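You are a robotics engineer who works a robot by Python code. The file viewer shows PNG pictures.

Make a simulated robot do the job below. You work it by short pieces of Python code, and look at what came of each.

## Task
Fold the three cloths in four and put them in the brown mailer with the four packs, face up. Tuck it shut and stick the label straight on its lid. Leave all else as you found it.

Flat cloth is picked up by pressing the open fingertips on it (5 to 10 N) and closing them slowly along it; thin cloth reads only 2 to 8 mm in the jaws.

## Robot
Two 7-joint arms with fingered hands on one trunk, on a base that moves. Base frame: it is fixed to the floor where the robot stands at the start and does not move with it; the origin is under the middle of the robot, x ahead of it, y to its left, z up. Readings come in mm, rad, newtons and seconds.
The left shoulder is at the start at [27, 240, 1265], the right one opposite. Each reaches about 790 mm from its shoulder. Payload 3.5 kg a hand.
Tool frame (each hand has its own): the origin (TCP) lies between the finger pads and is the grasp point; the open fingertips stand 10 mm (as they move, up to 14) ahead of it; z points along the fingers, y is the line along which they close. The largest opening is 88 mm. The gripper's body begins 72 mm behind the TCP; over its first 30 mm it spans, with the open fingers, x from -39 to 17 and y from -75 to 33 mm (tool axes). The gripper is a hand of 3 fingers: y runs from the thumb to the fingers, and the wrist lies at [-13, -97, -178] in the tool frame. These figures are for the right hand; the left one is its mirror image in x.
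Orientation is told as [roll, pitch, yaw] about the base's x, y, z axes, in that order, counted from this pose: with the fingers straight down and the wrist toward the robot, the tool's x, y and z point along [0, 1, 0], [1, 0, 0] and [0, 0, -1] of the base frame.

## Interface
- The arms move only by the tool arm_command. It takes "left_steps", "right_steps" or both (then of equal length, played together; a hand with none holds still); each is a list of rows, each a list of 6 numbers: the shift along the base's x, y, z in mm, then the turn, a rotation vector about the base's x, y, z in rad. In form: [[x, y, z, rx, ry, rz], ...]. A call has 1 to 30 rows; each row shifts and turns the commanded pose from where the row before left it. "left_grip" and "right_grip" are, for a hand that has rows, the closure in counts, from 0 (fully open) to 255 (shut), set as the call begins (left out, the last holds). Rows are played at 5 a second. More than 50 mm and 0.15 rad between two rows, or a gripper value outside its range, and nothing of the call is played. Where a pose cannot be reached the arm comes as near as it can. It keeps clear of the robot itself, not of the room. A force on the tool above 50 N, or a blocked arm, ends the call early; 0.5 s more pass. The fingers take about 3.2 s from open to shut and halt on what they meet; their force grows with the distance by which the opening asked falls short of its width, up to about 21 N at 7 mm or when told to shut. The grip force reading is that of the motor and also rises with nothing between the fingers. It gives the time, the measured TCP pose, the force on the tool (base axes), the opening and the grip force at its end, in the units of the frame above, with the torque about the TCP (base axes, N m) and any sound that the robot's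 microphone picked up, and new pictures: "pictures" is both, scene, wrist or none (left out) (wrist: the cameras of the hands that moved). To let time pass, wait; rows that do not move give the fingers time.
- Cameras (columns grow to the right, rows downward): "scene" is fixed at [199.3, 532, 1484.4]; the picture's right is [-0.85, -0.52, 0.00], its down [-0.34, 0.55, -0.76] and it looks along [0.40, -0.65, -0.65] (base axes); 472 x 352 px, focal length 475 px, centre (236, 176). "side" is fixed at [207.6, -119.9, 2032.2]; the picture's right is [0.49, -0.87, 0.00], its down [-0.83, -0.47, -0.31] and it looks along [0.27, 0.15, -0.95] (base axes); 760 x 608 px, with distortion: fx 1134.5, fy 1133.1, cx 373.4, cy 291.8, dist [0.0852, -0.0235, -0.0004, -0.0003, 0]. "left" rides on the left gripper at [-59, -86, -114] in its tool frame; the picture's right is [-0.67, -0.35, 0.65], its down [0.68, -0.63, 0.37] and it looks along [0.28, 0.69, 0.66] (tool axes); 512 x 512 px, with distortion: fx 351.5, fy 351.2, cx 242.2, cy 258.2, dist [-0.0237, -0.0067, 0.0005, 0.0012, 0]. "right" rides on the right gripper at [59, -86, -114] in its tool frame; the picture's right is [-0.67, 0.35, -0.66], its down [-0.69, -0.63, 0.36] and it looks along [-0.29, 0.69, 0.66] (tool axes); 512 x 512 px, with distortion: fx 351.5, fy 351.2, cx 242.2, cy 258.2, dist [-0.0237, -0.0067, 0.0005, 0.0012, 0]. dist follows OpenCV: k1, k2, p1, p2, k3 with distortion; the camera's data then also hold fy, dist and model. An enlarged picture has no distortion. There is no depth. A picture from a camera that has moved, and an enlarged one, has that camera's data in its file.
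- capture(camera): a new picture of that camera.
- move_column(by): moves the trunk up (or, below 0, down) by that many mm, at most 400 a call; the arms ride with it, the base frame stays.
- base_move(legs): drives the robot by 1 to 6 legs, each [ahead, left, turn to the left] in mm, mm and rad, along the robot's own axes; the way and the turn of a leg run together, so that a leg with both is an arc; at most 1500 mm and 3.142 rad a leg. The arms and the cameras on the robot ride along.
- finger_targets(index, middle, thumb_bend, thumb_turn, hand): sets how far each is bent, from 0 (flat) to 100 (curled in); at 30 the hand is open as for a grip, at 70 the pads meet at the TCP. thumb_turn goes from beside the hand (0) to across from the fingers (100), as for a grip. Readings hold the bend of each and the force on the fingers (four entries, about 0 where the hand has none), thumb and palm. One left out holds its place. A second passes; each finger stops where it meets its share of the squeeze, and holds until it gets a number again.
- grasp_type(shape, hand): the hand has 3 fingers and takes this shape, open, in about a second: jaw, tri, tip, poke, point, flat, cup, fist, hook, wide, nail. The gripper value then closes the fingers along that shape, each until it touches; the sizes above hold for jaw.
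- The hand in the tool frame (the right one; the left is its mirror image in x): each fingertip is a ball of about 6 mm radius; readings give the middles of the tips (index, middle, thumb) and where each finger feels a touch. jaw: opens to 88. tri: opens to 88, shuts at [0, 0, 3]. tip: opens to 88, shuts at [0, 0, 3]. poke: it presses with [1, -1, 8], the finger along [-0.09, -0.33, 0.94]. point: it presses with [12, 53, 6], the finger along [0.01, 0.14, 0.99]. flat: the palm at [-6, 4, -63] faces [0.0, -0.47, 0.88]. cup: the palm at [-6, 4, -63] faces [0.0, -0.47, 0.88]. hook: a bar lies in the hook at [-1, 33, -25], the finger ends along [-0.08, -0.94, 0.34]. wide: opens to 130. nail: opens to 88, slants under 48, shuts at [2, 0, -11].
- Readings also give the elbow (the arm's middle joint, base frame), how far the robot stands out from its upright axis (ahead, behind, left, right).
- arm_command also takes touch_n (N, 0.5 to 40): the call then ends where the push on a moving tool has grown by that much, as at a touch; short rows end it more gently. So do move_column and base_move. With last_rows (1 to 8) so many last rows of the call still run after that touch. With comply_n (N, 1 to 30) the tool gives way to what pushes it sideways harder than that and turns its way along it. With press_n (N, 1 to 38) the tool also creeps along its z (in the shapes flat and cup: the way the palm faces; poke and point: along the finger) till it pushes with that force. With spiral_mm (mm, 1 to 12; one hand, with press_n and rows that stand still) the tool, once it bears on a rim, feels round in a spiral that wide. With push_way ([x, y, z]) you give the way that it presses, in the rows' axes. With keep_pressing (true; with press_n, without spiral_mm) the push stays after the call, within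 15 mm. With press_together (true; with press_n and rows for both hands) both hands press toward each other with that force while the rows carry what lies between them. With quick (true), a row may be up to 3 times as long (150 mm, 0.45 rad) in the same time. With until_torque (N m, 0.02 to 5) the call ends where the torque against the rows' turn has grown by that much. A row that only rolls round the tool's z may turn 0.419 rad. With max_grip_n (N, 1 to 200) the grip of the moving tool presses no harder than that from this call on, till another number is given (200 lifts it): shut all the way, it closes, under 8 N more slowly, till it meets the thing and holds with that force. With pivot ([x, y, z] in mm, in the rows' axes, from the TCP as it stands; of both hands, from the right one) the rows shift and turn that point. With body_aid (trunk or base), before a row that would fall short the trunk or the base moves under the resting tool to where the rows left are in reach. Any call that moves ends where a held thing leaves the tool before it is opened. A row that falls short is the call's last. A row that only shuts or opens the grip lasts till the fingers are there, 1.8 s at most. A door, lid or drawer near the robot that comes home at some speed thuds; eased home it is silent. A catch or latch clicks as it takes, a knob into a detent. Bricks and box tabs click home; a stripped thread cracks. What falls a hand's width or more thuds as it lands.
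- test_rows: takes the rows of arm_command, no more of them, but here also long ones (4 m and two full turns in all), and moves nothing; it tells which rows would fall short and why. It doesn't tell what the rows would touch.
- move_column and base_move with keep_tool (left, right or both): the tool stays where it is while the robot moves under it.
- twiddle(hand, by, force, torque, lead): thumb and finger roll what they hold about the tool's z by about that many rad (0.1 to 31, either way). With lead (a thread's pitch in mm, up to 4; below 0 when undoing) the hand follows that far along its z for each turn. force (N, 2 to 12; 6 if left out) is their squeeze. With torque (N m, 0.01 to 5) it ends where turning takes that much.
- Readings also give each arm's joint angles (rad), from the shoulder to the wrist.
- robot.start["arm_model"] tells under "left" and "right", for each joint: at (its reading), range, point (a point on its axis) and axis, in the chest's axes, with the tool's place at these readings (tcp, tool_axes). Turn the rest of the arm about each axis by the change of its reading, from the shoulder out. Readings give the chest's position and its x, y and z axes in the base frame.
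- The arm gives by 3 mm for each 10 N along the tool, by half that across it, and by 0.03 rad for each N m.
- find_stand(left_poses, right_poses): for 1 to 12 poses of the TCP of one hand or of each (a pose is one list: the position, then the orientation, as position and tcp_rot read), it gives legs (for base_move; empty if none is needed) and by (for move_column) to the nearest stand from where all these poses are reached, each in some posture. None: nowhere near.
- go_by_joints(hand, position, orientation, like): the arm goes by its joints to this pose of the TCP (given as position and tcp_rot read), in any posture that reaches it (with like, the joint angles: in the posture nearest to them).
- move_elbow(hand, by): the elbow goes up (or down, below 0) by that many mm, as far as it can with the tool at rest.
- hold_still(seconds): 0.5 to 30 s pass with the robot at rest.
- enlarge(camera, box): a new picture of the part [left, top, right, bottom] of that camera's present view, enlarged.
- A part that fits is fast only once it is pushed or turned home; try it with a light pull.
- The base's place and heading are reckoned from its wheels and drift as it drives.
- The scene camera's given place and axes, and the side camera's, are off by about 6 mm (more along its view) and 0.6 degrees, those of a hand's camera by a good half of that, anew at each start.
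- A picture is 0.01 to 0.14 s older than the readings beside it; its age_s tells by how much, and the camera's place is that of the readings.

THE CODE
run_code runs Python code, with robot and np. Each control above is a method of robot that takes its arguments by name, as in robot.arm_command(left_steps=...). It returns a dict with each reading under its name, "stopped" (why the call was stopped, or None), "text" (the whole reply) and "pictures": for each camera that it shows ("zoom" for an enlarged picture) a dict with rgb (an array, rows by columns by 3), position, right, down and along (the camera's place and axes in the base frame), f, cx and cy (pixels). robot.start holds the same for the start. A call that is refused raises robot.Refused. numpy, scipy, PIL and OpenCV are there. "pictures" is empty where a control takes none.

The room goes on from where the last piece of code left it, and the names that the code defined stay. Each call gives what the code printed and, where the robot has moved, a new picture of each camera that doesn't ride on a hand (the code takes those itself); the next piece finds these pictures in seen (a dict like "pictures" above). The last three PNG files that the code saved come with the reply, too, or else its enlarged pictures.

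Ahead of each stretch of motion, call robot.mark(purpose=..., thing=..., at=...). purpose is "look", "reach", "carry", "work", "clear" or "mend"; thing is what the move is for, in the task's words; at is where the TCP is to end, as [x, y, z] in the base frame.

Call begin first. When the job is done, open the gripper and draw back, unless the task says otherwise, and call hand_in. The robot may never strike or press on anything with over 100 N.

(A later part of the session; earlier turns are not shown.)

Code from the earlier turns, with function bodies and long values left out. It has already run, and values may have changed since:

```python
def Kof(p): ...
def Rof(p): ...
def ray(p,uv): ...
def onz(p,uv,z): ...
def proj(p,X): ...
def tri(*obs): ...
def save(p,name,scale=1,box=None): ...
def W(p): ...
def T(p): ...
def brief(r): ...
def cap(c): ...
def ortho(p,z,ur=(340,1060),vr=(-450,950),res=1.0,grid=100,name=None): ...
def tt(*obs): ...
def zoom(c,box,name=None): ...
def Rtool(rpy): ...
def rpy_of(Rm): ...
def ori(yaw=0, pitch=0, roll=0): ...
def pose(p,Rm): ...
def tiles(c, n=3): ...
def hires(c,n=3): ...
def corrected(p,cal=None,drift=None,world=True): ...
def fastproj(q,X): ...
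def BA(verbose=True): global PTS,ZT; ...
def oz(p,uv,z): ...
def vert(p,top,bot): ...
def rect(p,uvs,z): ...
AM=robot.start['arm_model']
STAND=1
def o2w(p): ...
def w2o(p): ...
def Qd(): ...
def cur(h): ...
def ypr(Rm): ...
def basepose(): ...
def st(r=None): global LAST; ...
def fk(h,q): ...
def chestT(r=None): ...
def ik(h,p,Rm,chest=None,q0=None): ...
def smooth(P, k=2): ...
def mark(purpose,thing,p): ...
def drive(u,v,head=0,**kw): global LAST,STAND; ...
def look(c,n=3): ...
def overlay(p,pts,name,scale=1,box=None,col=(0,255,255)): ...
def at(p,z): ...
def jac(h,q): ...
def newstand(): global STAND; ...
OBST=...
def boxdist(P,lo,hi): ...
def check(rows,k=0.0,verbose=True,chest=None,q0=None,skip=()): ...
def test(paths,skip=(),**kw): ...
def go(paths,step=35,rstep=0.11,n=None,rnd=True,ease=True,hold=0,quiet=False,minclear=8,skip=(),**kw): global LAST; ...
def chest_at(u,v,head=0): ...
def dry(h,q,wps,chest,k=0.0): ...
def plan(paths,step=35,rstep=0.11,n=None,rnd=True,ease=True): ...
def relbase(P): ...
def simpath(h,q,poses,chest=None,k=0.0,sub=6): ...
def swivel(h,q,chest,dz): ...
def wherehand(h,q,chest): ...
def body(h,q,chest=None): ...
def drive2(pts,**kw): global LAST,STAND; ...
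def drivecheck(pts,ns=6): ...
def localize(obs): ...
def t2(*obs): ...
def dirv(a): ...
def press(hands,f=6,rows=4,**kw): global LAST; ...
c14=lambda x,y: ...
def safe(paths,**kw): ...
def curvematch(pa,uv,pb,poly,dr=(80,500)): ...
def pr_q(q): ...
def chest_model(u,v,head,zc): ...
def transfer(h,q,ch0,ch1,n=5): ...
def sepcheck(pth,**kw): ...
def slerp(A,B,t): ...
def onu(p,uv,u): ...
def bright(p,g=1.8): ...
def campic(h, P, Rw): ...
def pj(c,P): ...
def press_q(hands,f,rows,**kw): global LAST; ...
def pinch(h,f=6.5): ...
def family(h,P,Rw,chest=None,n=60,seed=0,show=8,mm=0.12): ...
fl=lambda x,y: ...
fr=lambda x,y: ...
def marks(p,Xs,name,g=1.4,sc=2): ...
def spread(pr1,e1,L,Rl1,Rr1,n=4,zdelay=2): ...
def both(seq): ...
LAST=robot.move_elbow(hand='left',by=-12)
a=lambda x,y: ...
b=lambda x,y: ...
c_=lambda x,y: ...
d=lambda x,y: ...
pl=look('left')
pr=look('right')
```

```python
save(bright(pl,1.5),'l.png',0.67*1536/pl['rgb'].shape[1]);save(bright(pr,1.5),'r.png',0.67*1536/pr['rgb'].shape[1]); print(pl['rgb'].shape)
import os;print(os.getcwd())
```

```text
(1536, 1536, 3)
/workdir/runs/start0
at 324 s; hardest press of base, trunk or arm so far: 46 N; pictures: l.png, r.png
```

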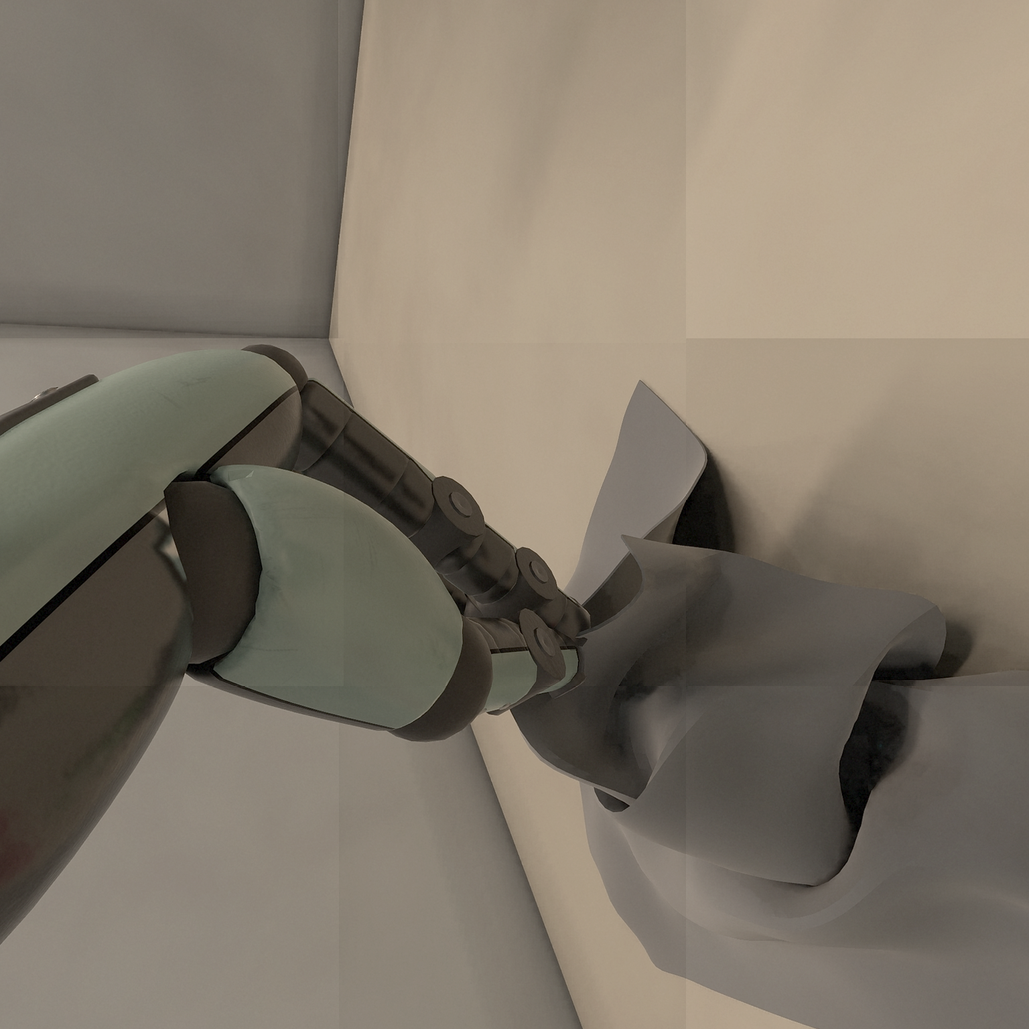

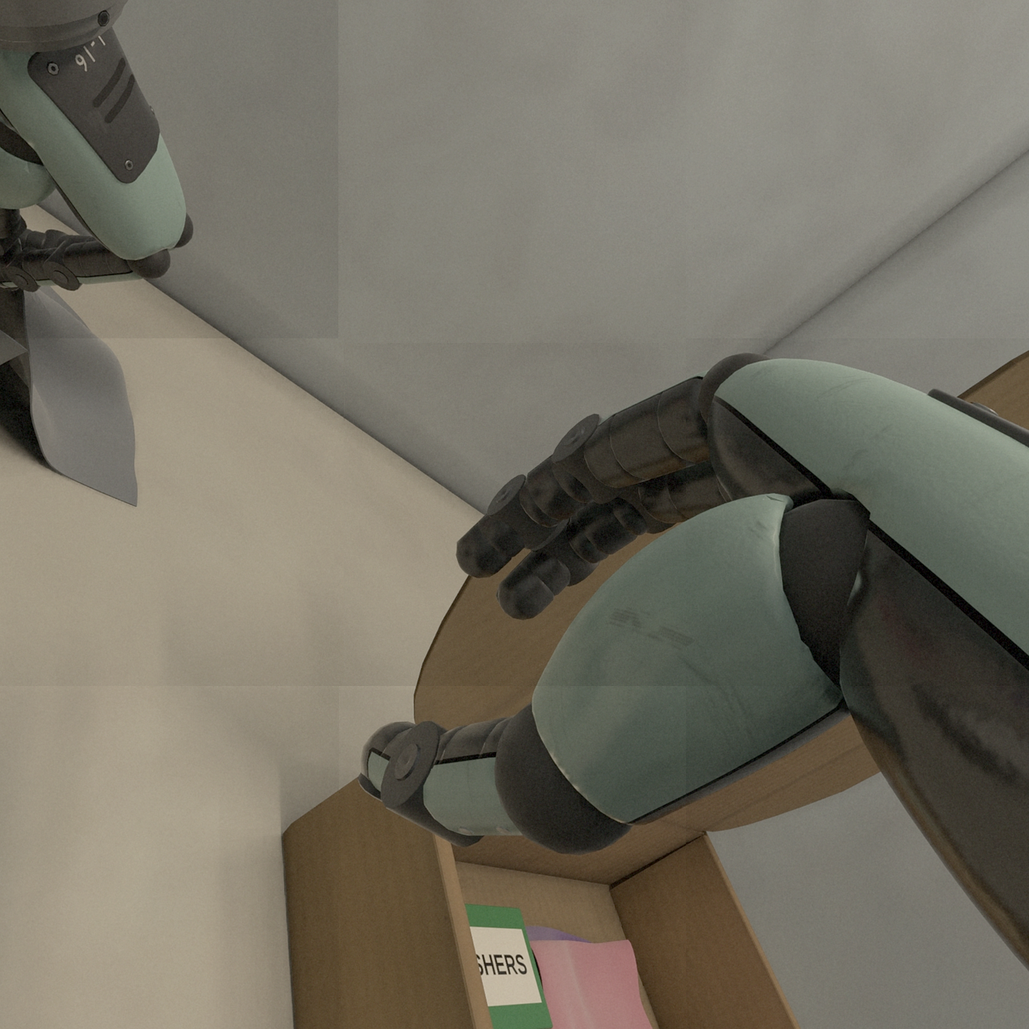

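```python
ch0=chestT()
qL=dry('left',LAST['left_joint angles'],[((765,230,875),ori(-92,10,30)),((752,300,868),ori(-95,20,28))],ch0)
for stand in [(150,310,-3),(150,340,-8),(150,330,-15),(140,350,-12)]:
    print(stand)
    ch1=chest_at(*stand)
    qL1=transfer('left',qL,ch0,ch1);wherehand('left',qL1,ch1)
    for dz in [0,-40,-70]:
        qR=swivel('right',LAST['right_joint angles'],ch1,dz);wherehand('right',qR,ch1)
        for yaw in [0,-20]:
            q=dry('right',qR,[((680,160,940),ori(yaw-10,15)),((770,160,860),ori(yaw,5)),((790,160,811),ori(yaw,0))],ch1)
```

```text
left {'disp': (23, 'cam')} elbows [[474.0, 532.0, 951.0], [440.0, 582.0, 943.0]] err 0.0 lim {}
(150, 310, -3)
    left tcp [752. 300. 868.] ypr [-95.  20.  28.] elbow [441.1 585.3 948.5]
    right tcp [616.4 299.2 992.9] ypr [-8.  25.  -0.1] elbow [445.7  56.5 977.3]
  right {'disp': (55, 'cam'), 'box': (54, 'upper'), 'lid': (26, 'fore'), 'wingL': (-16, 'fore')} elbows [[429.0, -86.0, 1027.0], [454.0, -55.0, 1039.0], [465.0, -22.0, 1032.0]] err 0.3 lim {}
  right {'box': (32, 'upper'), 'lid': (49, 'fore'), 'wingL': (6, 'fore')} elbows [[428.0, -13.0, 973.0], [461.0, -20.0, 1023.0], [468.0, 8.0, 1022.0]] err 0.3 lim {}
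    right tcp [616.5 299.2 992.9] ypr [-8.  25.  -0.1] elbow [410.1  84.8 939.4]
  right {'disp': (55, 'cam'), 'box': (11, 'upper'), 'lid': (38, 'fore'), 'wingL': (-7, 'fore')} elbows [[402.0, -47.0, 963.0], [439.0, -36.0, 999.0], [451.0, -7.0, 1001.0]] err 0.3 lim {}
  right {'box': (13, 'upper'), 'wingL': (18, 'fore')} elbows [[400.0, 31.0, 933.0], [444.0, 3.0, 986.0], [455.0, 23.0, 995.0]] err 0.0 lim {}
    right tcp [616.5 299.2 992.9] ypr [-8.  25.  -0.1] elbow [361.5 128.7 909.7]
  right {'table': (45, 'upper'), 'disp': (55, 'cam'), 'box': (-1, 'upper'), 'wingL': (10, 'fore')} elbows [[366.0, 31.0, 908.0], [417.0, 11.0, 953.0], [433.0, 27.0, 966.0]] err 0.3 lim {}
  right {'table': (46, 'upper'), 'box': (37, 'upper'), 'wingL': (42, 'fore')} elbows [[368.0, 91.0, 907.0], [419.0, 53.0, 948.0], [435.0, 60.0, 965.0]] err 0.0 lim {}
(150, 340, -8)
    left tcp [752. 300. 868.] ypr [-95.  20.  28.] elbow [453.7 604.8 941. ]
    right tcp [613.7 288.6 992.9] ypr [-13.   25.   -0.1] elbow [422.5  61.7 977.3]
  right {'disp': (55, 'cam'), 'lid': (43, 'fore'), 'wingL': (-4, 'fore')} elbows [[404.0, -77.0, 1041.0], [436.0, -33.0, 1048.0], [449.0, 5.0, 1041.0]] err 0.3 lim {}
  right {'box': (48, 'upper'), 'wingL': (24, 'fore')} elbows [[412.0, -14.0, 994.0], [442.0, -1.0, 1033.0], [452.0, 33.0, 1031.0]] err 0.0 lim {}
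    right tcp [613.7 288.6 992.9] ypr [-13.   25.   -0.1] elbow [389.5  93.  939.4]
  right {'disp': (55, 'cam'), 'box': (23, 'upper'), 'lid': (55, 'fore'), 'wingL': (4, 'fore')} elbows [[382.0, -42.0, 977.0], [422.0, -16.0, 1010.0], [438.0, 18.0, 1013.0]] err 0.0 lim {}
  right {'box': (25, 'upper'), 'wingL': (34, 'fore')} elbows [[387.0, 31.0, 946.0], [429.0, 19.0, 999.0], [442.0, 46.0, 1008.0]] err 0.0 lim {}
    right tcp [613.7 288.6 992.9] ypr [-13.   25.   -0.1] elbow [344.9 140.9 909.7]
  right {'table': (51, 'upper'), 'disp': (55, 'cam'), 'box': (17, 'upper'), 'wingL': (19, 'fore')} elbows [[352.0, 36.0, 917.0], [405.0, 27.0, 965.0], [424.0, 48.0, 982.0]] err 0.0 lim {}
  right {'table': (52, 'upper'), 'box': (51, 'upper'), 'wingL': (50, 'fore')} elbows [[358.0, 97.0, 914.0], [409.0, 65.0, 961.0], [427.0, 77.0, 981.0]] err 0.0 lim {}
(150, 330, -15)
    left tcp [752. 300. 868.] ypr [-95.  20.  28.] elbow [461.  612.5 931.5]
    right tcp [604.  222.4 992.9] ypr [-20.   25.   -0.1] elbow [386.5  20.5 977.3]
  right {'disp': (55, 'cam'), 'box': (59, 'upper'), 'lid': (55, 'fore'), 'wingL': (5, 'fore')} elbows [[391.0, -71.0, 1048.0], [424.0, -16.0, 1059.0], [436.0, 37.0, 1054.0]] err 0.1 lim {}
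  right {'box': (49, 'upper'), 'wingL': (35, 'fore')} elbows [[401.0, -14.0, 1013.0], [429.0, 17.0, 1049.0], [438.0, 68.0, 1052.0]] err 0.1 lim {}
    right tcp [604.  222.4 992.9] ypr [-20.   25.   -0.1] elbow [357.6  55.7 939.4]
  right {'disp': (55, 'cam'), 'box': (31, 'upper'), 'wingL': (11, 'fore')} elbows [[372.0, -41.0, 991.0], [413.0, -3.0, 1027.0], [429.0, 44.0, 1037.0]] err 0.1 lim {}
  right {'box': (38, 'upper'), 'wingL': (42, 'fore')} elbows [[378.0, 26.0, 965.0], [419.0, 31.0, 1021.0], [433.0, 74.0, 1038.0]] err 0.1 lim {}
    right tcp [604.  222.4 992.9] ypr [-20.   25.   -0.1] elbow [319.2 108.7 909.7]
  right {'disp': (55, 'cam'), 'box': (31, 'upper'), 'wingL': (23, 'fore')} elbows [[344.0, 29.0, 932.0], [398.0, 31.0, 990.0], [420.0, 62.0, 1016.0]] err 0.1 lim {}
  right {'wingL': (54, 'fore')} elbows [[350.0, 88.0, 931.0], [402.0, 67.0, 988.0], [424.0, 91.0, 1022.0]] err 0.1 lim {}
(140, 350, -12)
    left tcp [752. 300. 868.] ypr [-95.  20.  28.] elbow [457.4 610.  939.7]
    right tcp [599.  266.3 992.9] ypr [-17.   25.   -0.1] elbow [392.4  53.3 977.3]
  right {'disp': (55, 'cam'), 'lid': (58, 'fore'), 'wingL': (7, 'fore')} elbows [[384.0, -67.0, 1051.0], [420.0, -11.0, 1058.0], [434.0, 40.0, 1052.0]] err 0.1 lim {}
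  right {'box': (58, 'upper'), 'wingL': (37, 'fore')} elbows [[397.0, -11.0, 1014.0], [426.0, 21.0, 1046.0], [437.0, 67.0, 1047.0]] err 0.1 lim {}
    right tcp [599.  266.4 992.9] ypr [-17.   25.   -0.1] elbow [361.6  86.9 939.4]
  right {'disp': (55, 'cam'), 'box': (38, 'upper'), 'wingL': (14, 'fore')} elbows [[366.0, -36.0, 992.0], [409.0, 3.0, 1025.0], [427.0, 48.0, 1032.0]] err 0.0 lim {}
  right {'box': (41, 'upper'), 'wingL': (44, 'fore')} elbows [[374.0, 30.0, 964.0], [416.0, 37.0, 1017.0], [431.0, 76.0, 1032.0]] err 0.1 lim {}
    right tcp [599.  266.4 992.9] ypr [-17.   25.   -0.1] elbow [320.5 137.8 909.7]
  right {'disp': (55, 'cam'), 'box': (35, 'upper'), 'wingL': (26, 'fore')} elbows [[341.0, 36.0, 931.0], [395.0, 39.0, 985.0], [418.0, 69.0, 1009.0]] err 0.0 lim {}
  right {'wingL': (57, 'fore')} elbows [[348.0, 95.0, 927.0], [400.0, 74.0, 983.0], [421.0, 96.0, 1012.0]] err 0.1 lim {}
at 324 s; hardest press of base, trunk or arm so far: 46 N; pictures: none, as the robot has not moved
```

```python
for yaw in [-10,-25,-40]:
    for tgt in [(790,160),(775,180)]:
        print(yaw,tgt)
        q=dry('right',LAST['right_joint angles'],[((650,tgt[1]-15,960),ori(-28,20)),((tgt[0]-25,tgt[1],870),ori(yaw,10)),((tgt[0],tgt[1],811),ori(yaw,5))],ch0)
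        print(np.round(q,2))
```

```text
-10 (790, 160)
  right {'disp': (36, 'cam'), 'wingL': (51, 'fore')} elbows [[360.0, -36.0, 1047.0], [379.0, 64.0, 1091.0], [372.0, 73.0, 1074.0]] err 45.6 lim {2: np.float64(0.11), 4: np.float64(0.13)}
[ 1.4 -0.2 -1.1  0.3  0.8 -0.9  1.1]
-10 (775, 180)
  right {'disp': (31, 'cam')} elbows [[364.0, -18.0, 1048.0], [379.0, 50.0, 1085.0], [368.0, 90.0, 1074.0]] err 36.3 lim {2: np.float64(0.13)}
[ 1.5 -0.3 -1.1  0.3  0.8 -0.9  1.1]
-25 (790, 160)
  right {'disp': (44, 'cam')} elbows [[360.0, -36.0, 1047.0], [372.0, 101.0, 1098.0], [368.0, 92.0, 1076.0]] err 56.9 lim {2: np.float64(0.11)}
[ 1.4 -0.3 -0.9  0.3  0.6 -1.1  1.4]
-25 (775, 180)
  right {'disp': (39, 'cam')} elbows [[364.0, -18.0, 1048.0], [366.0, 123.0, 1100.0], [364.0, 110.0, 1079.0]] err 48.8 lim {2: np.float64(0.04)}
[ 1.5 -0.3 -0.9  0.2  0.6 -1.1  1.5]
-40 (790, 160)
  right {'disp': (53, 'cam')} elbows [[360.0, -36.0, 1047.0], [373.0, 95.0, 1094.0], [367.0, 86.0, 1069.0]] err 78.1 lim {2: np.float64(0.03)}
[ 1.4 -0.3 -0.9  0.4  0.6 -1.4  1.8]
-40 (775, 180)
  right {'disp': (47, 'wrist')} elbows [[364.0, -18.0, 1048.0], [367.0, 115.0, 1094.0], [362.0, 105.0, 1070.0]] err 69.7 lim {2: np.float64(0.05)}
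[ 1.4 -0.3 -0.8  0.3  0.5 -1.4  1.8]
at 324 s; hardest press of base, trunk or arm so far: 46 N; pictures: none, as the robot has not moved
```

```python
mark('work','grey cloth: draw it out from behind the lid',(752,300,868))
go({'left':[((765,230,875),ori(-92,10,30)),((752,300,868),ori(-95,20,28))]},step=25,minclear=15)
pl=look('left');pr=look('right')
save(bright(pl,1.5),'l.png',0.67);save(bright(pr,1.5),'r.png',0.67)
ortho(corrected(bright(pl,1.5)),804,ur=(600,1040),vr=(0,500),res=.6,grid=50,name='o.png');
```

```text
t 325.8 stopped None base [114.1 266.  -23. ] chest [ 127.3  260.9 1161.1] bow 7.4 out [590.0, 250.0, 490.0, 310.0] trunk [-238.0, 217.0]
  left [752.2 300.1 868.5] ypr [-95.2  19.9  28.1] F [ 0.3  0.2 -0.6] w 0.0 gf 21.0 ff [0.0, 0.1, 0.1, 0.0, 0.0, 0.0] elb [438.5 581.4 943.1] q [0.43, 0.68, -0.03, 1.55, 1.75, -1.15, -1.04]
  right [550.4  94.8 990.4] ypr [-28.1  24.9  -0.2] F [ 1.9  0.5 -0.3] w 38.9 gf 0.1 ff [0.0, 0.0, 0.0, 0.1, 0.0, 0.0] elb [302.7 -74.4 978. ] q [1.0, 0.23, -0.93, 2.08, 0.87, -2.62, 2.22]
  >> left joints allow a turn about the tool's z of: [5.061, -1.571] | hardest press of base, trunk or arm so far: 46 N | stops so far: 2
at 326 s; hardest press of base, trunk or arm so far: 46 N; pictures: scene, side, l.png, r.png, o.png
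```

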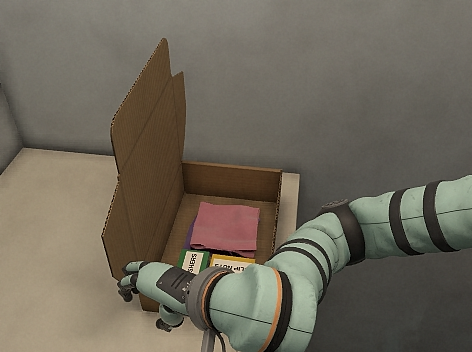

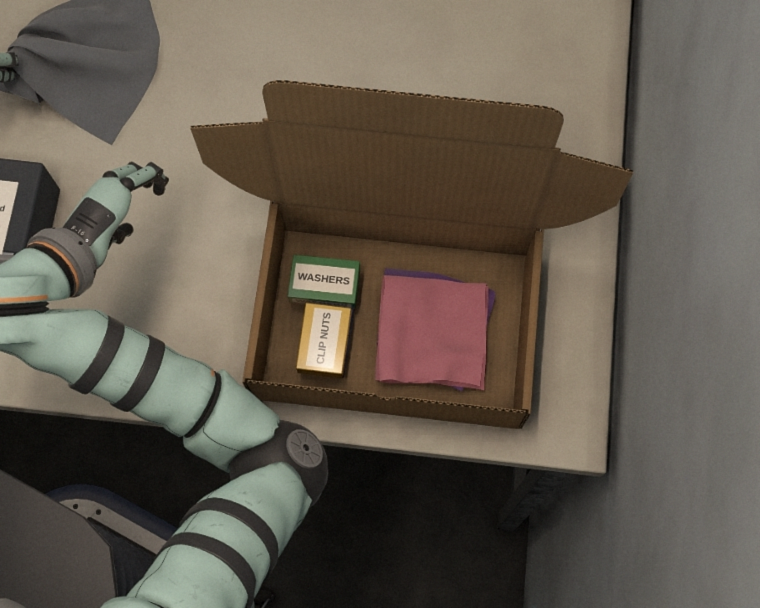

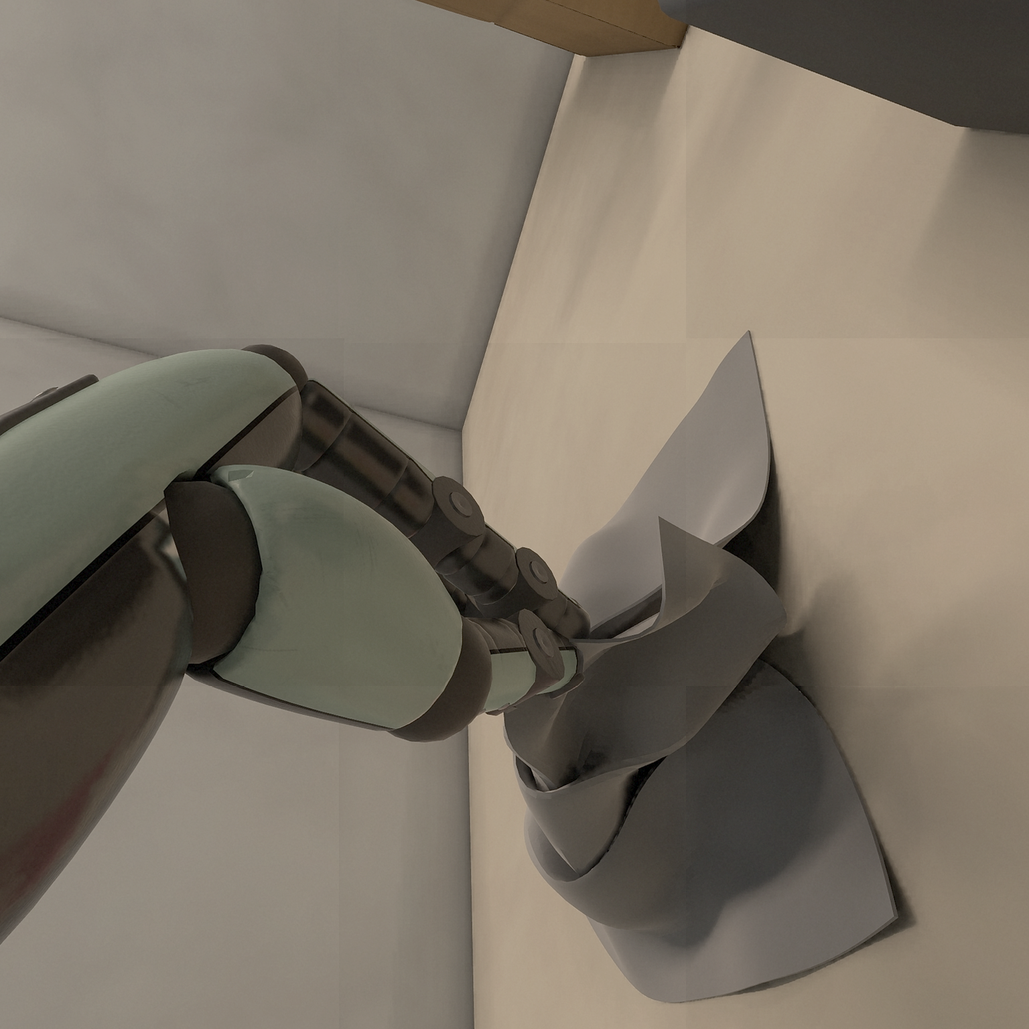

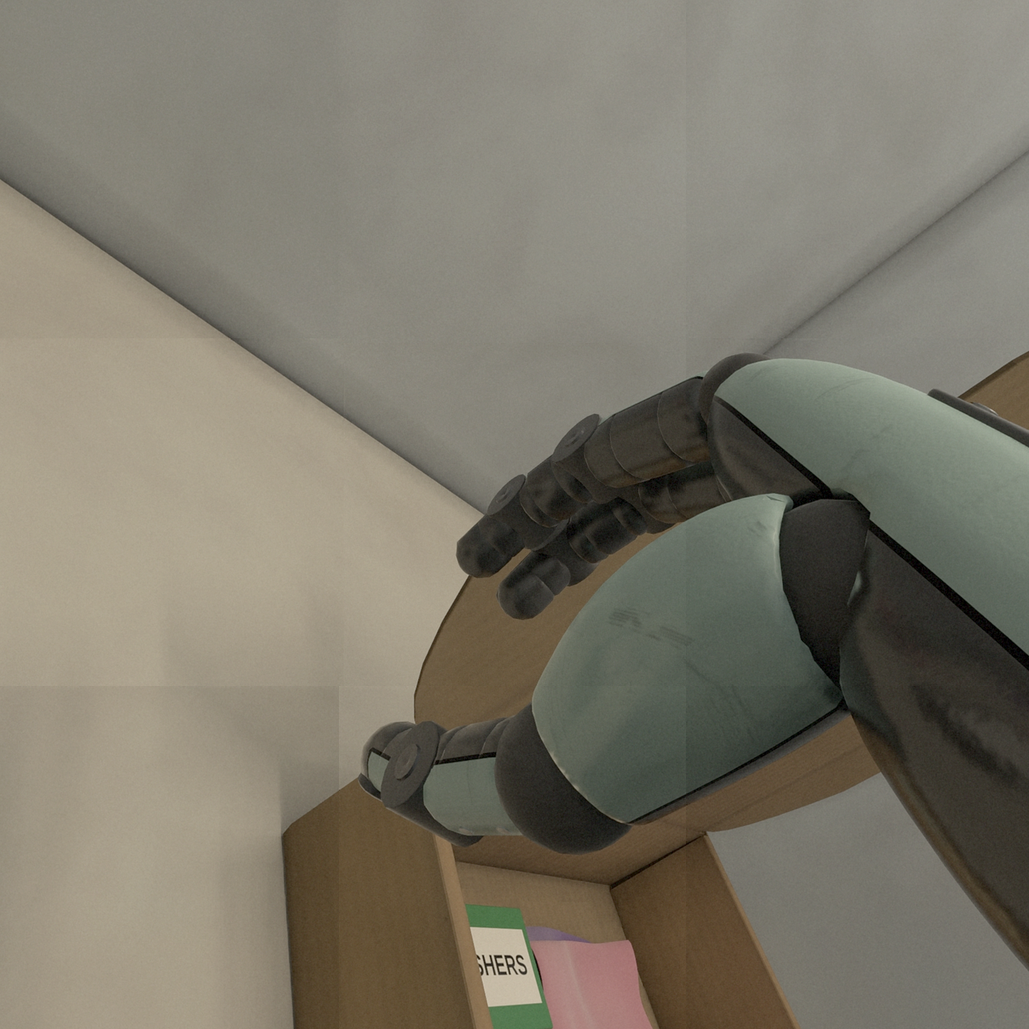

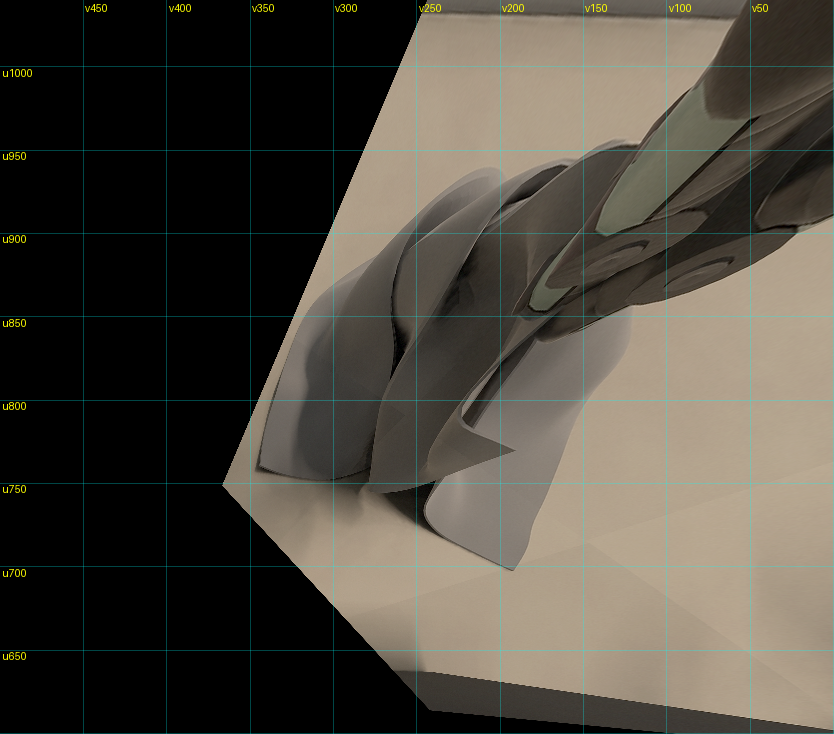

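```python
z=zoom('side',[0,0,200,160]);z['cam']='side';z['stand']=STAND
save(bright(z,1.5),'z.png')
ortho(corrected(bright(z,1.5)),806,ur=(640,940),vr=(80,380),res=.35,grid=50,name='o.png');
for yaw,pit in [(-15,5),(-26,5),(-26,12),(-15,12)]:
    print(yaw,pit)
    test({'right':[((640,160,950),ori(-28,20)),((715,192,865),ori(yaw,pit+3)),((733,194,812),ori(yaw,pit))]})
```

```text
-15 5
10 rows: right hand would fall short: row 10 (row 10: the arm would meet the robot's body; short by 14.0 mm and 0.017 rad; the last pose is in reach with the trunk moved by -100.0 mm; with body_aid the robot looks for a place from which the rows are in reach)
right fingertips at the last pose, as now bent (base frame): [[617.0, 472.0, 811.0], [619.0, 458.0, 811.0], [566.0, 459.0, 808.0]]
  chk right {'disp': (22, 'cam')} elbow end [ 361.5  111.2 1073.8] err 6.2 limits {2: np.float64(0.06)}
  chk arms 38 ('palm', 'cam')
-26 5
10 rows: right hand would fall short: row 9, 10 (row 9: the arm would meet the robot's body; short by 21.0 mm and 0.017 rad; the last pose is in reach with the trunk moved by -150.0 mm; with body_aid the robot looks for a place from which the rows are in reach)
right fingertips at the last pose, as now bent (base frame): [[618.0, 467.0, 811.0], [618.0, 453.0, 811.0], [566.0, 464.0, 808.0]]
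  chk right {'disp': (28, 'cam')} elbow end [ 364.9  102.9 1076.1] err 19.4 limits {2: np.float64(0.1)}
  chk arms 23 ('palm', 'cam')
-26 12
10 rows: right hand would fall short: row 9, 10 (row 9: the arm would meet the robot's body; short by 13.0 mm and 0.017 rad; the last pose is in reach with the trunk moved by -100.0 mm; with body_aid the robot looks for a place from which the rows are in reach)
right fingertips at the last pose, as now bent (base frame): [[618.0, 467.0, 814.0], [617.0, 453.0, 814.0], [567.0, 464.0, 805.0]]
  chk right {'disp': (11, 'cam')} elbow end [ 354.4  120.3 1064. ] err 10.7 limits {2: np.float64(0.02)}
  chk arms 25 ('palm', 'cam')
-15 12
10 rows: every row is in reach
  chk right {'disp': (6, 'cam')} elbow end [ 362.6   88.4 1059.7] err 0.1 limits {2: np.float64(0.13)}
  chk arms 47 ('palm', 'cam')
at 326 s; hardest press of base, trunk or arm so far: 46 N; pictures: scene, side, z.png, o.png
```

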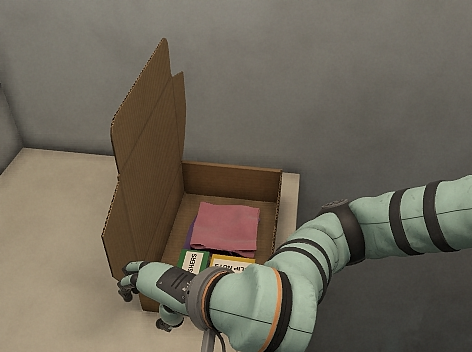

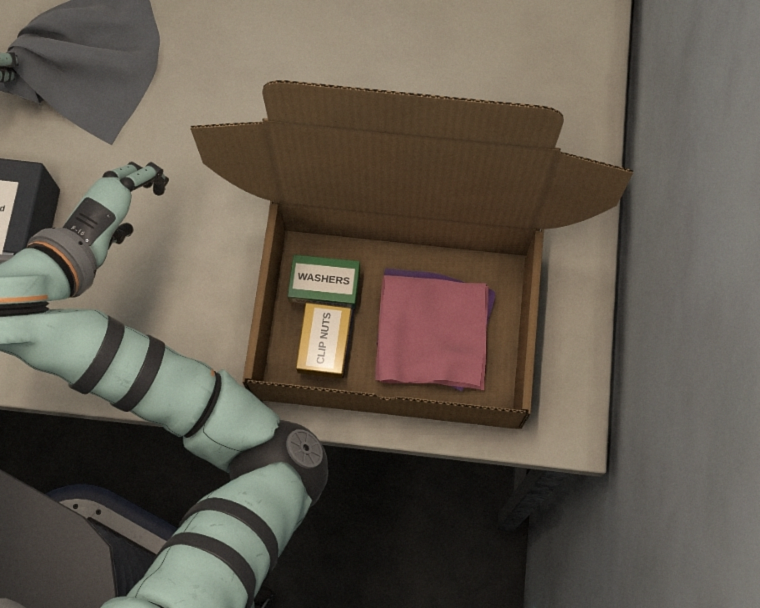

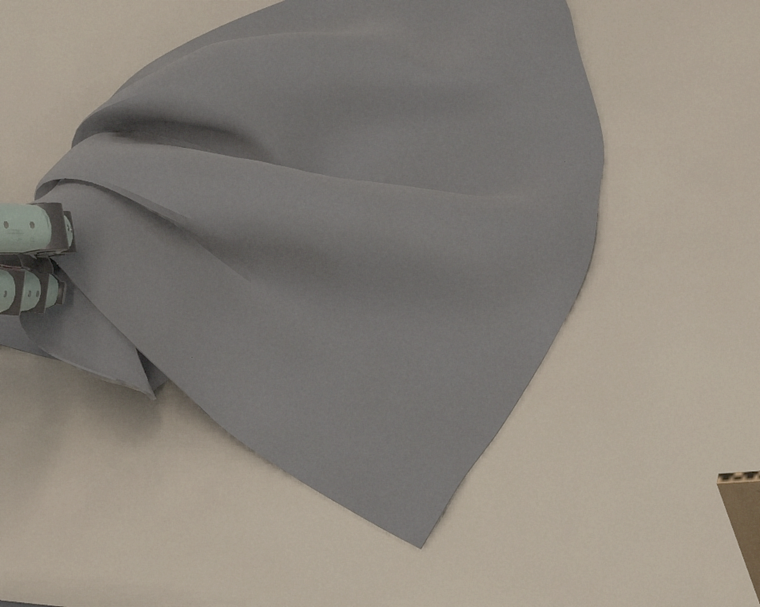

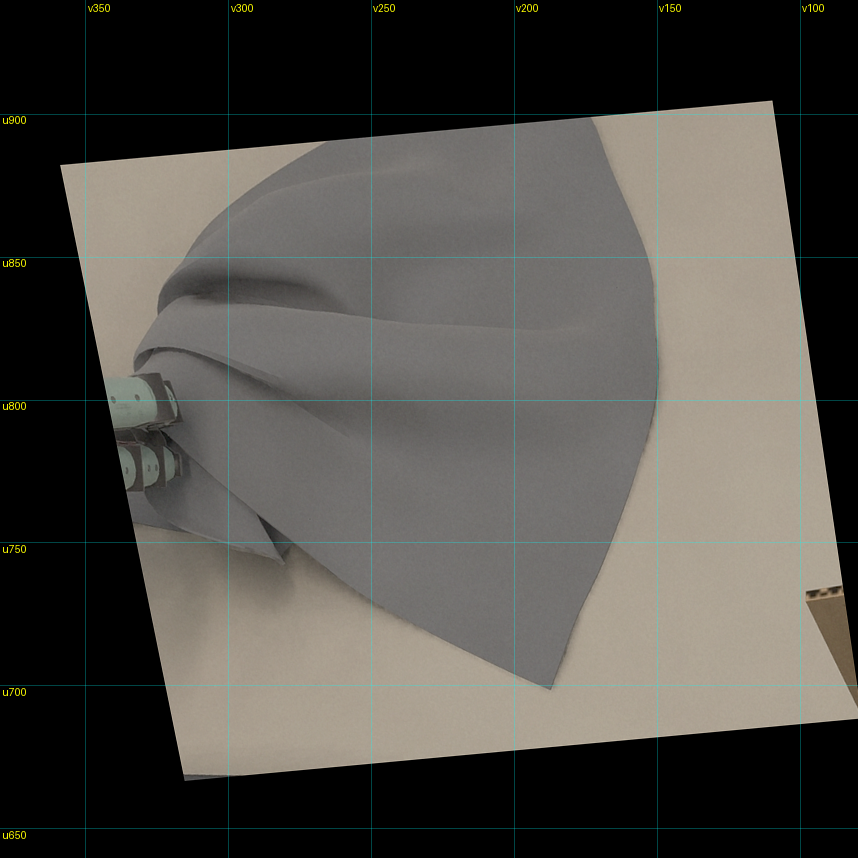

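```python
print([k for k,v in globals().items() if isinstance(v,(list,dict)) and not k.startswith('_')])
ch0=chestT()
for stand in [(130,310,-12),(140,320,-8),(130,300,-3)]:
    print(stand);drivecheck([stand])
    ch1=chest_at(*stand)
    qL1=transfer('left',LAST['left_joint angles'],ch0,ch1);wherehand('left',qL1,ch1);wherehand('right',LAST['right_joint angles'],ch1)
    qR1=dry('right',LAST['right_joint angles'],[((660,190,950),ori(-22,15)),((722,192,865),ori(-22,5)),((733,194,811),ori(-22,0))],ch1);print(np.round(qR1,2))
    qL2=dry('left',qL1,[((745,340,960),ori(-120,0,40)),((735,380,1070),ori(-150,-30,35)),((700,420,1080),ori(-175,-60,10))],ch1);print(np.round(qL2,2))
    qR2=dry('right',qR1,[((735,210,920),ori(-15,10)),((725,240,1060),ori(-5,25)),((700,270,1070),ori(0,30))],ch1);print(np.round(qR2,2))
```

```text
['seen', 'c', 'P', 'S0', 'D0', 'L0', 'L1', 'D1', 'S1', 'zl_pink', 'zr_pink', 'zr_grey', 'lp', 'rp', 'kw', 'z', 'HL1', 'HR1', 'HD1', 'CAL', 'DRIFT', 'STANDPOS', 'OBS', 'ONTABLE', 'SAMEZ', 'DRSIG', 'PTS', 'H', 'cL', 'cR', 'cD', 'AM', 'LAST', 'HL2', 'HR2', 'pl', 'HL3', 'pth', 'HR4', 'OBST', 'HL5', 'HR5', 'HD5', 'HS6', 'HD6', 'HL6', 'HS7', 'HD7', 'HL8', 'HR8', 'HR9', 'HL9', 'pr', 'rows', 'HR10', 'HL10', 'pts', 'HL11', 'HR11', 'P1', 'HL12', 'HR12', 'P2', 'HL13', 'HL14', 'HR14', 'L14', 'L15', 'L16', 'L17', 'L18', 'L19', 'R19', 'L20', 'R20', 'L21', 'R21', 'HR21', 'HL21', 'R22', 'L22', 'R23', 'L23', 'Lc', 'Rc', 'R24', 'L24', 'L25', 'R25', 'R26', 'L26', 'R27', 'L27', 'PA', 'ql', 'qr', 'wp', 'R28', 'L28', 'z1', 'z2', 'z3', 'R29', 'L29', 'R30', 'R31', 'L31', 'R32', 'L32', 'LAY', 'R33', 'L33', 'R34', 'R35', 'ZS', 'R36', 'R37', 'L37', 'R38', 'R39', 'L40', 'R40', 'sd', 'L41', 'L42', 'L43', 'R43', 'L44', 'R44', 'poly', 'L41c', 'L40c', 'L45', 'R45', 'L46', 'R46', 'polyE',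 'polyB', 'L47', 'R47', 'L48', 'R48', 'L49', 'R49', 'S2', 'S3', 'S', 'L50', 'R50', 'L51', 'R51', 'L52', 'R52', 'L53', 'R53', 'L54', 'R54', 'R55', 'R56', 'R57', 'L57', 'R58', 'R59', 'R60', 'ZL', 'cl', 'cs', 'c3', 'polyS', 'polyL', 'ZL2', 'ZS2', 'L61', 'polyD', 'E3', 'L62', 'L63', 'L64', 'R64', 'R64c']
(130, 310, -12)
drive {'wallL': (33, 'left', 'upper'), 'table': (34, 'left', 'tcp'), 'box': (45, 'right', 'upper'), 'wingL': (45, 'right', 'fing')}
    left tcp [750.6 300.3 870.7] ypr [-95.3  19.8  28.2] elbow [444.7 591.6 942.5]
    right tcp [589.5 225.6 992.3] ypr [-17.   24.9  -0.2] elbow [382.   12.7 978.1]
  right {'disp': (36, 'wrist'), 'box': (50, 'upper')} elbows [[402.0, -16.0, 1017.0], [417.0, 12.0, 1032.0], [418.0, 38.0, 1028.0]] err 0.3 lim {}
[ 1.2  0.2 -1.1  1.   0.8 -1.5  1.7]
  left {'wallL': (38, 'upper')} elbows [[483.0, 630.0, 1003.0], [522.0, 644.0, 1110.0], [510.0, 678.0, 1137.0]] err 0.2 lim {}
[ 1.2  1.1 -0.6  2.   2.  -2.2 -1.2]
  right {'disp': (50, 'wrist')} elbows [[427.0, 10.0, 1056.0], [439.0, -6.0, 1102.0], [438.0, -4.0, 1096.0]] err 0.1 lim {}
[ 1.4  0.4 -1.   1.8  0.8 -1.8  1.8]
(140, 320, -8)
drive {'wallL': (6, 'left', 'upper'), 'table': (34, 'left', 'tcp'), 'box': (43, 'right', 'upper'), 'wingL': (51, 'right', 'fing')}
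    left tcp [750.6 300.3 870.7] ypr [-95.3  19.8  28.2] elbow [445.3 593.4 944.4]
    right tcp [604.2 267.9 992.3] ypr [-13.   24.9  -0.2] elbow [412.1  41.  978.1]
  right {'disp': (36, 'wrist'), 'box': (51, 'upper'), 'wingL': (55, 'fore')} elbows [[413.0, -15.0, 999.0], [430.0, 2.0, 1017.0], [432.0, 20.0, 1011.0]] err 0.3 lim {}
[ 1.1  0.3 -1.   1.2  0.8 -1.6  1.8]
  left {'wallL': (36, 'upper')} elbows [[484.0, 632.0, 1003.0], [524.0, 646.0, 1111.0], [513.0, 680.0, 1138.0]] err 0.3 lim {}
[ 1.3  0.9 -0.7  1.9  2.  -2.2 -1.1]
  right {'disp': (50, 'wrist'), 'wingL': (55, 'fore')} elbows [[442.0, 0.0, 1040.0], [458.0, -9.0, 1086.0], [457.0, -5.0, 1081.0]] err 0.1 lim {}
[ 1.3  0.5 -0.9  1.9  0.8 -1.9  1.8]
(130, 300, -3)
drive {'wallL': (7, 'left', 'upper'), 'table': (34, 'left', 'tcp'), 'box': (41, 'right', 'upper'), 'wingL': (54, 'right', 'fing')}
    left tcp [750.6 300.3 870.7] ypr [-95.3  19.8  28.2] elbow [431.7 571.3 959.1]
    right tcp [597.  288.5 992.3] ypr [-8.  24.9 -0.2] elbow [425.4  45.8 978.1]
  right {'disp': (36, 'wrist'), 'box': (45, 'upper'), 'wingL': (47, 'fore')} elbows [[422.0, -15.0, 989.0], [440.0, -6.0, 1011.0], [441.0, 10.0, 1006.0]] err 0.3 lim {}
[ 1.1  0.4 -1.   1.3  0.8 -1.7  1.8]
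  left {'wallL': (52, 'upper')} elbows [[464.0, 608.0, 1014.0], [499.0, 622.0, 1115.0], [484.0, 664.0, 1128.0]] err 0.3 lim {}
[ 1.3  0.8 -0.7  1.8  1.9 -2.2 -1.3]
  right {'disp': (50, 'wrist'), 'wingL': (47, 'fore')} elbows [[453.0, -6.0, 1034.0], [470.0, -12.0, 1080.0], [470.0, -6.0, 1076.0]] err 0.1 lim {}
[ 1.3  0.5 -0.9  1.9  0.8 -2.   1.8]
at 326 s; hardest press of base, trunk or arm so far: 46 N; pictures: none, as the robot has not moved
```

```python
def show(x,name):
    print(name)
    if isinstance(x,dict):
        for h,w in x.items():
            try: print('  ',h,[(np.round(p).tolist(),np.round(ypr(R)).tolist()) for p,R in w])
            except Exception as e: print('  ',h,type(w))
    else:
        try:
            for s in x: print('  ',[np.round(ypr(a)).tolist() if isinstance(a,np.ndarray) and a.shape==(3,3) else a for a in s])
        except Exception as e: print(e)
for n in ['LAY','S2','S3','S','PA']: show(globals()[n],n)
print(np.round(AM['left']['range'],2).tolist())
```

```text
LAY
   [(480, 60, 1018), [12.0, -8.0, 0.0]]
   [(410, -150, 1012), [3.0, -17.0, 0.0]]
   [(380, -213, 940), [0.0, -20.0, 0.0]]
   [(470, -213, 905), [0.0, -16.0, -0.0]]
   [(548, -215, 835), [0.0, -10.0, 0.0]]
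S2
   [705, 1010, 0, 0, 630, 449, [0.0, 5.0, 20.0], [122.0, -5.0, -50.0]]
   [665, 968, 0, 0, 630, 449, [0.0, -0.0, 20.0], [120.0, -5.0, -47.0]]
   [560, 960, 0, 0, 630, 449, [-0.0, -10.0, 20.0], [115.0, -5.0, -40.0]]
   [500, 905, 0, 0, 630, 449, [0.0, -20.0, 20.0], [108.0, -5.0, -30.0]]
S3
   [545, 885, 0, 0, 630, 449, [0.0, -25.0, 15.0], [102.0, -5.0, -18.0]]
   [585, 855, 0, 0, 630, 449, [0.0, -30.0, 10.0], [96.0, -5.0, -8.0]]
   [605, 822, 0, 0, 630, 449, [0.0, -30.0, 5.0], [92.0, -5.0, 0.0]]
S
   [492, 893, 2, 0, 626, 448, [0.0, -8.0, 10.0], [104.0, -5.0, -24.0]]
   [535, 892, 3, 0, 624, 446, [0.0, -14.0, 9.0], [100.0, -5.0, -16.0]]
   [582, 865, 3, 0, 621, 443, [0.0, -24.0, 7.0], [96.0, -6.0, -7.0]]
   [613, 824, 3, 0, 619, 441, [0.0, -30.0, 5.0], [92.0, -8.0, -0.0]]
PA
   left [([600, 625, 960], [-169.0, -50.0, 0.0]), ([600, 620, 1040], [-169.0, -55.0, 0.0])]
   right [([660, 490, 925], [65.0, -0.0, 0.0]), ([670, 505, 925], [80.0, -0.0, 0.0])]
[[-1.15, 2.97], [-0.4, 2.57], [-2.57, 2.57], [0.03, 2.51], [-2.86, 2.86], [-2.86, 2.86], [-3.0, 3.0]]
at 326 s; hardest press of base, trunk or arm so far: 46 N; pictures: none, as the robot has not moved
```

```python
for stand in [(97,279,14),(130,290,5)]:
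    ch=chest_at(*stand);print(stand)
    for P_,R_ in [((480,605,1055),ori(-160,-40,10)),((690,605,900),ori(-160,-50,10)),((540,605,825),ori(-160,-60,10)),((540,605,825),ori(-180,-55,0)),((540,605,825),ori(-125,-25,35))]:
        print(P_,np.round(ypr(R_)));family('left',P_,R_,ch,n=30,show=5)
```

```text
(97, 279, 14)
(480, 605, 1055) [-160.  -40.   10.]
   elb [ 253.  789. 1124.] q [1.09, 1.09, -0.49, 2.07, 2.55, -2.42, -1.09]
   elb [ 232.  802. 1194.] q [1.33, 1.3, -0.85, 2.08, 2.4, -1.97, -1.39]
   elb [ 210.  774. 1317.] q [2.15, 1.4, -1.89, 2.09, 2.38, -1.37, -1.8]
   elb [ 252.  790. 1127.] q [1.1, 1.11, -0.5, 2.07, -2.42, 2.39, 0.23]
   elb [ 212.  783. 1296.] q [1.99, 1.42, -1.68, 2.1, -1.63, 1.47, 0.57]
(690, 605, 900) [-160.  -50.   10.]
   elb [347. 579. 986.] q [1.0, 0.13, 0.07, 1.19, 1.02, -2.23, -2.14]
   elb [359. 504. 997.] q [1.09, -0.16, 0.56, 1.2, 0.49, -2.21, -2.48]
   elb [ 350.  704. 1118.] q [1.35, 0.75, -1.18, 1.21, 1.77, -1.46, -1.99]
   elb [ 402.  436. 1194.] q [1.99, -0.22, 2.45, 1.2, -1.26, -1.21, 2.83]
   elb [ 373.  669. 1227.] q [1.82, 0.72, -2.07, 1.21, 2.28, -0.88, -2.26]
(540, 605, 825) [-160.  -60.   10.]
   elb [183. 538. 868.] q [0.34, -0.01, 0.04, 1.94, 0.81, -2.15, -2.35]
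   elb [175. 648. 892.] q [0.38, 0.39, -0.26, 1.94, 1.05, -2.0, -2.01]
   elb [ 225.  778. 1043.] q [0.83, 1.01, -1.02, 1.97, 1.18, -1.4, -1.61]
   elb [ 264.  782. 1121.] q [1.21, 1.1, -1.52, 1.98, 1.13, -1.11, -1.45]
   elb [ 350.  696. 1249.] q [1.9, 0.83, -2.45, 1.96, 0.76, -0.56, -0.85]
(540, 605, 825) [-180.  -55.    0.]
   elb [199. 546. 874.] q [0.4, 0.01, 0.06, 1.9, 0.93, -2.33, -2.44]
   elb [191. 673. 911.] q [0.46, 0.49, -0.32, 1.9, 1.22, -2.1, -2.09]
   elb [ 255.  782. 1098.] q [1.09, 1.08, -1.32, 1.93, 1.33, -1.28, -1.81]
   elb [ 296.  765. 1176.] q [1.51, 1.07, -1.86, 1.93, 1.28, -0.94, -1.69]
   elb [220. 467. 888.] q [0.46, -0.28, 0.31, 1.9, 2.08, 2.29, -1.31]
(540, 605, 825) [-125.  -25.   35.]
   elb [245. 551. 894.] q [0.57, -0.01, 0.39, 1.68, 1.66, -2.74, -1.53]
   elb [201. 749. 980.] q [0.6, 0.81, -0.47, 1.68, 1.81, -1.58, -1.72]
   elb [ 220.  788. 1061.] q [0.85, 1.07, -0.94, 1.7, 1.93, -1.14, -1.84]
   elb [ 403.  442. 1152.] q [1.84, -0.25, 2.43, 1.69, -0.56, -1.83, 2.88]
   elb [ 272.  782. 1174.] q [1.45, 1.16, -1.82, 1.7, 2.3, -0.6, -2.21]
(130, 290, 5)
(480, 605, 1055) [-160.  -40.   10.]
   elb [ 276.  818. 1140.] q [0.79, 1.37, -0.2, 2.32, 2.6, -2.28, -1.06]
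   elb [ 244.  821. 1230.] q [1.15, 1.67, -0.71, 2.35, 2.44, -1.78, -1.42]
   elb [ 234.  812. 1273.] q [1.79, 1.75, -1.45, 2.37, 2.37, -1.58, -1.55]
   elb [ 221.  795. 1292.] q [-0.84, 2.11, 1.15, 2.22, 2.42, -1.48, -1.67]
   elb [ 212.  756. 1356.] q [-0.15, 2.32, 0.37, 2.26, 2.53, -1.18, -1.93]
(690, 605, 900) [-160.  -50.   10.]
   elb [370. 592. 937.] q [0.75, 0.23, 0.14, 1.6, 1.31, -2.59, -1.82]
   elb [385. 503. 944.] q [0.85, -0.09, 0.5, 1.61, 0.85, -2.61, -2.19]
   elb [364. 695. 988.] q [0.79, 0.65, -0.31, 1.61, 1.55, -2.17, -1.72]
   elb [ 376.  756. 1108.] q [1.12, 1.05, -1.01, 1.62, 1.71, -1.53, -1.76]
   elb [ 386.  755. 1162.] q [1.37, 1.13, -1.39, 1.63, 1.77, -1.28, -1.8]
(540, 605, 825) [-160.  -60.   10.]
   elb [190. 537. 856.] q [0.13, -0.0, 0.14, 2.2, 0.87, -2.22, -2.3]
   elb [189. 705. 908.] q [0.15, 0.62, -0.23, 2.2, 1.1, -1.95, -1.82]
   elb [ 229.  786. 1002.] q [0.35, 1.05, -0.6, 2.21, 1.12, -1.6, -1.57]
   elb [ 288.  809. 1105.] q [0.83, 1.31, -1.23, 2.23, 1.02, -1.26, -1.32]
   elb [ 395.  736. 1239.] q [1.81, 1.12, -2.45, 2.21, 0.62, -0.8, -0.69]
(540, 605, 825) [-180.  -55.    0.]
   elb [205. 562. 859.] q [0.18, 0.08, 0.13, 2.16, 1.06, -2.44, -2.3]
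   elb [233. 462. 871.] q [0.27, -0.28, 0.39, 2.17, 0.73, -2.41, -2.73]
   elb [211. 736. 936.] q [0.23, 0.76, -0.3, 2.16, 1.28, -1.99, -1.9]
   elb [ 278.  808. 1087.] q [0.72, 1.28, -1.04, 2.19, 1.23, -1.38, -1.66]
   elb [ 317.  802. 1151.] q [1.15, 1.35, -1.57, 2.2, 1.15, -1.13, -1.54]
(540, 605, 825) [-125.  -25.   35.]
   elb [242. 586. 869.] q [0.3, 0.14, 0.38, 1.96, 1.9, -2.74, -1.35]
   elb [209. 775. 979.] q [0.24, 0.94, -0.23, 1.96, 1.77, -1.54, -1.65]
   elb [ 238.  817. 1075.] q [0.48, 1.3, -0.69, 1.97, 1.82, -1.04, -1.76]
   elb [ 457.  414. 1119.] q [1.71, -0.25, 2.32, 1.98, -0.28, -2.12, 2.88]
   elb [ 288.  815. 1169.] q [1.13, 1.47, -1.56, 1.99, 1.95, -0.57, -1.95]
at 326 s; hardest press of base, trunk or arm so far: 46 N; pictures: none, as the robot has not moved
```

```python
S1=(130,305,-8);ch1=chest_at(*S1)
qL1=transfer('left',LAST['left_joint angles'],chestT(),ch1);wherehand('left',qL1,ch1)
for mid,end in [(ori(-120,10,50),ori(-160,-70,20)),(ori(-105,0,60),ori(-100,-10,75)),(ori(-120,-10,50),ori(-180,-80,0)),(ori(-120,-10,50),ori(-135,-45,60))]:
    print(np.round(ypr(end)), 'z axis',np.round(T(end[:,2]),2),'y axis',np.round(T(end[:,1]),2))
    qL2=dry('left',qL1,[((750,345,950),mid),((745,380,1040),slerp(mid,end,.6)),((730,420,1060),end)],ch1);print(np.round(qL2,2))
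```

```text
left tcp [750.6 300.3 870.7] ypr [-95.3  19.8  28.2] elbow [438.8 582.9 948.8]
[-160.  -70.   20.] z axis [ 0.9 -0.  -0.3] y axis [-0.3 -0.1 -0.9]
  left {'wallL': (46, 'upper')} elbows [[446.0, 621.0, 970.0], [495.0, 651.0, 1073.0], [494.0, 670.0, 1104.0]] err 0.0 lim {}
[ 1.2  0.9 -0.7  1.9  1.6 -2.  -1.2]
[-100.  -10.   75.] z axis [ 1.  -0.1 -0.2] y axis [-0.2 -1.  -0.2]
  left {'wallL': (26, 'upper')} elbows [[415.0, 631.0, 943.0], [426.0, 661.0, 970.0], [403.0, 690.0, 970.0]] err 0.2 lim {}
[ 0.6  0.7 -0.1  2.   1.3 -1.1 -1.2]
[-180.  -80.    0.] z axis [ 1.   0.  -0.2] y axis [-0.2 -0.  -1. ]
  left {'wallL': (47, 'upper')} elbows [[458.0, 630.0, 988.0], [498.0, 647.0, 1076.0], [493.0, 669.0, 1097.0]] err 0.0 lim {}
[ 1.1  0.9 -0.7  2.   1.4 -2.1 -1.2]
[-135.  -45.   60.] z axis [ 0.9 -0.4 -0.3] y axis [-0.5 -0.5 -0.7]
  left {'wallL': (18, 'upper')} elbows [[458.0, 630.0, 988.0], [473.0, 664.0, 1039.0], [455.0, 698.0, 1047.0]] err 0.2 lim {}
[ 0.9  0.9 -0.3  1.9  1.8 -1.7 -1.6]
at 326 s; hardest press of base, trunk or arm so far: 46 N; pictures: none, as the robot has not moved
```

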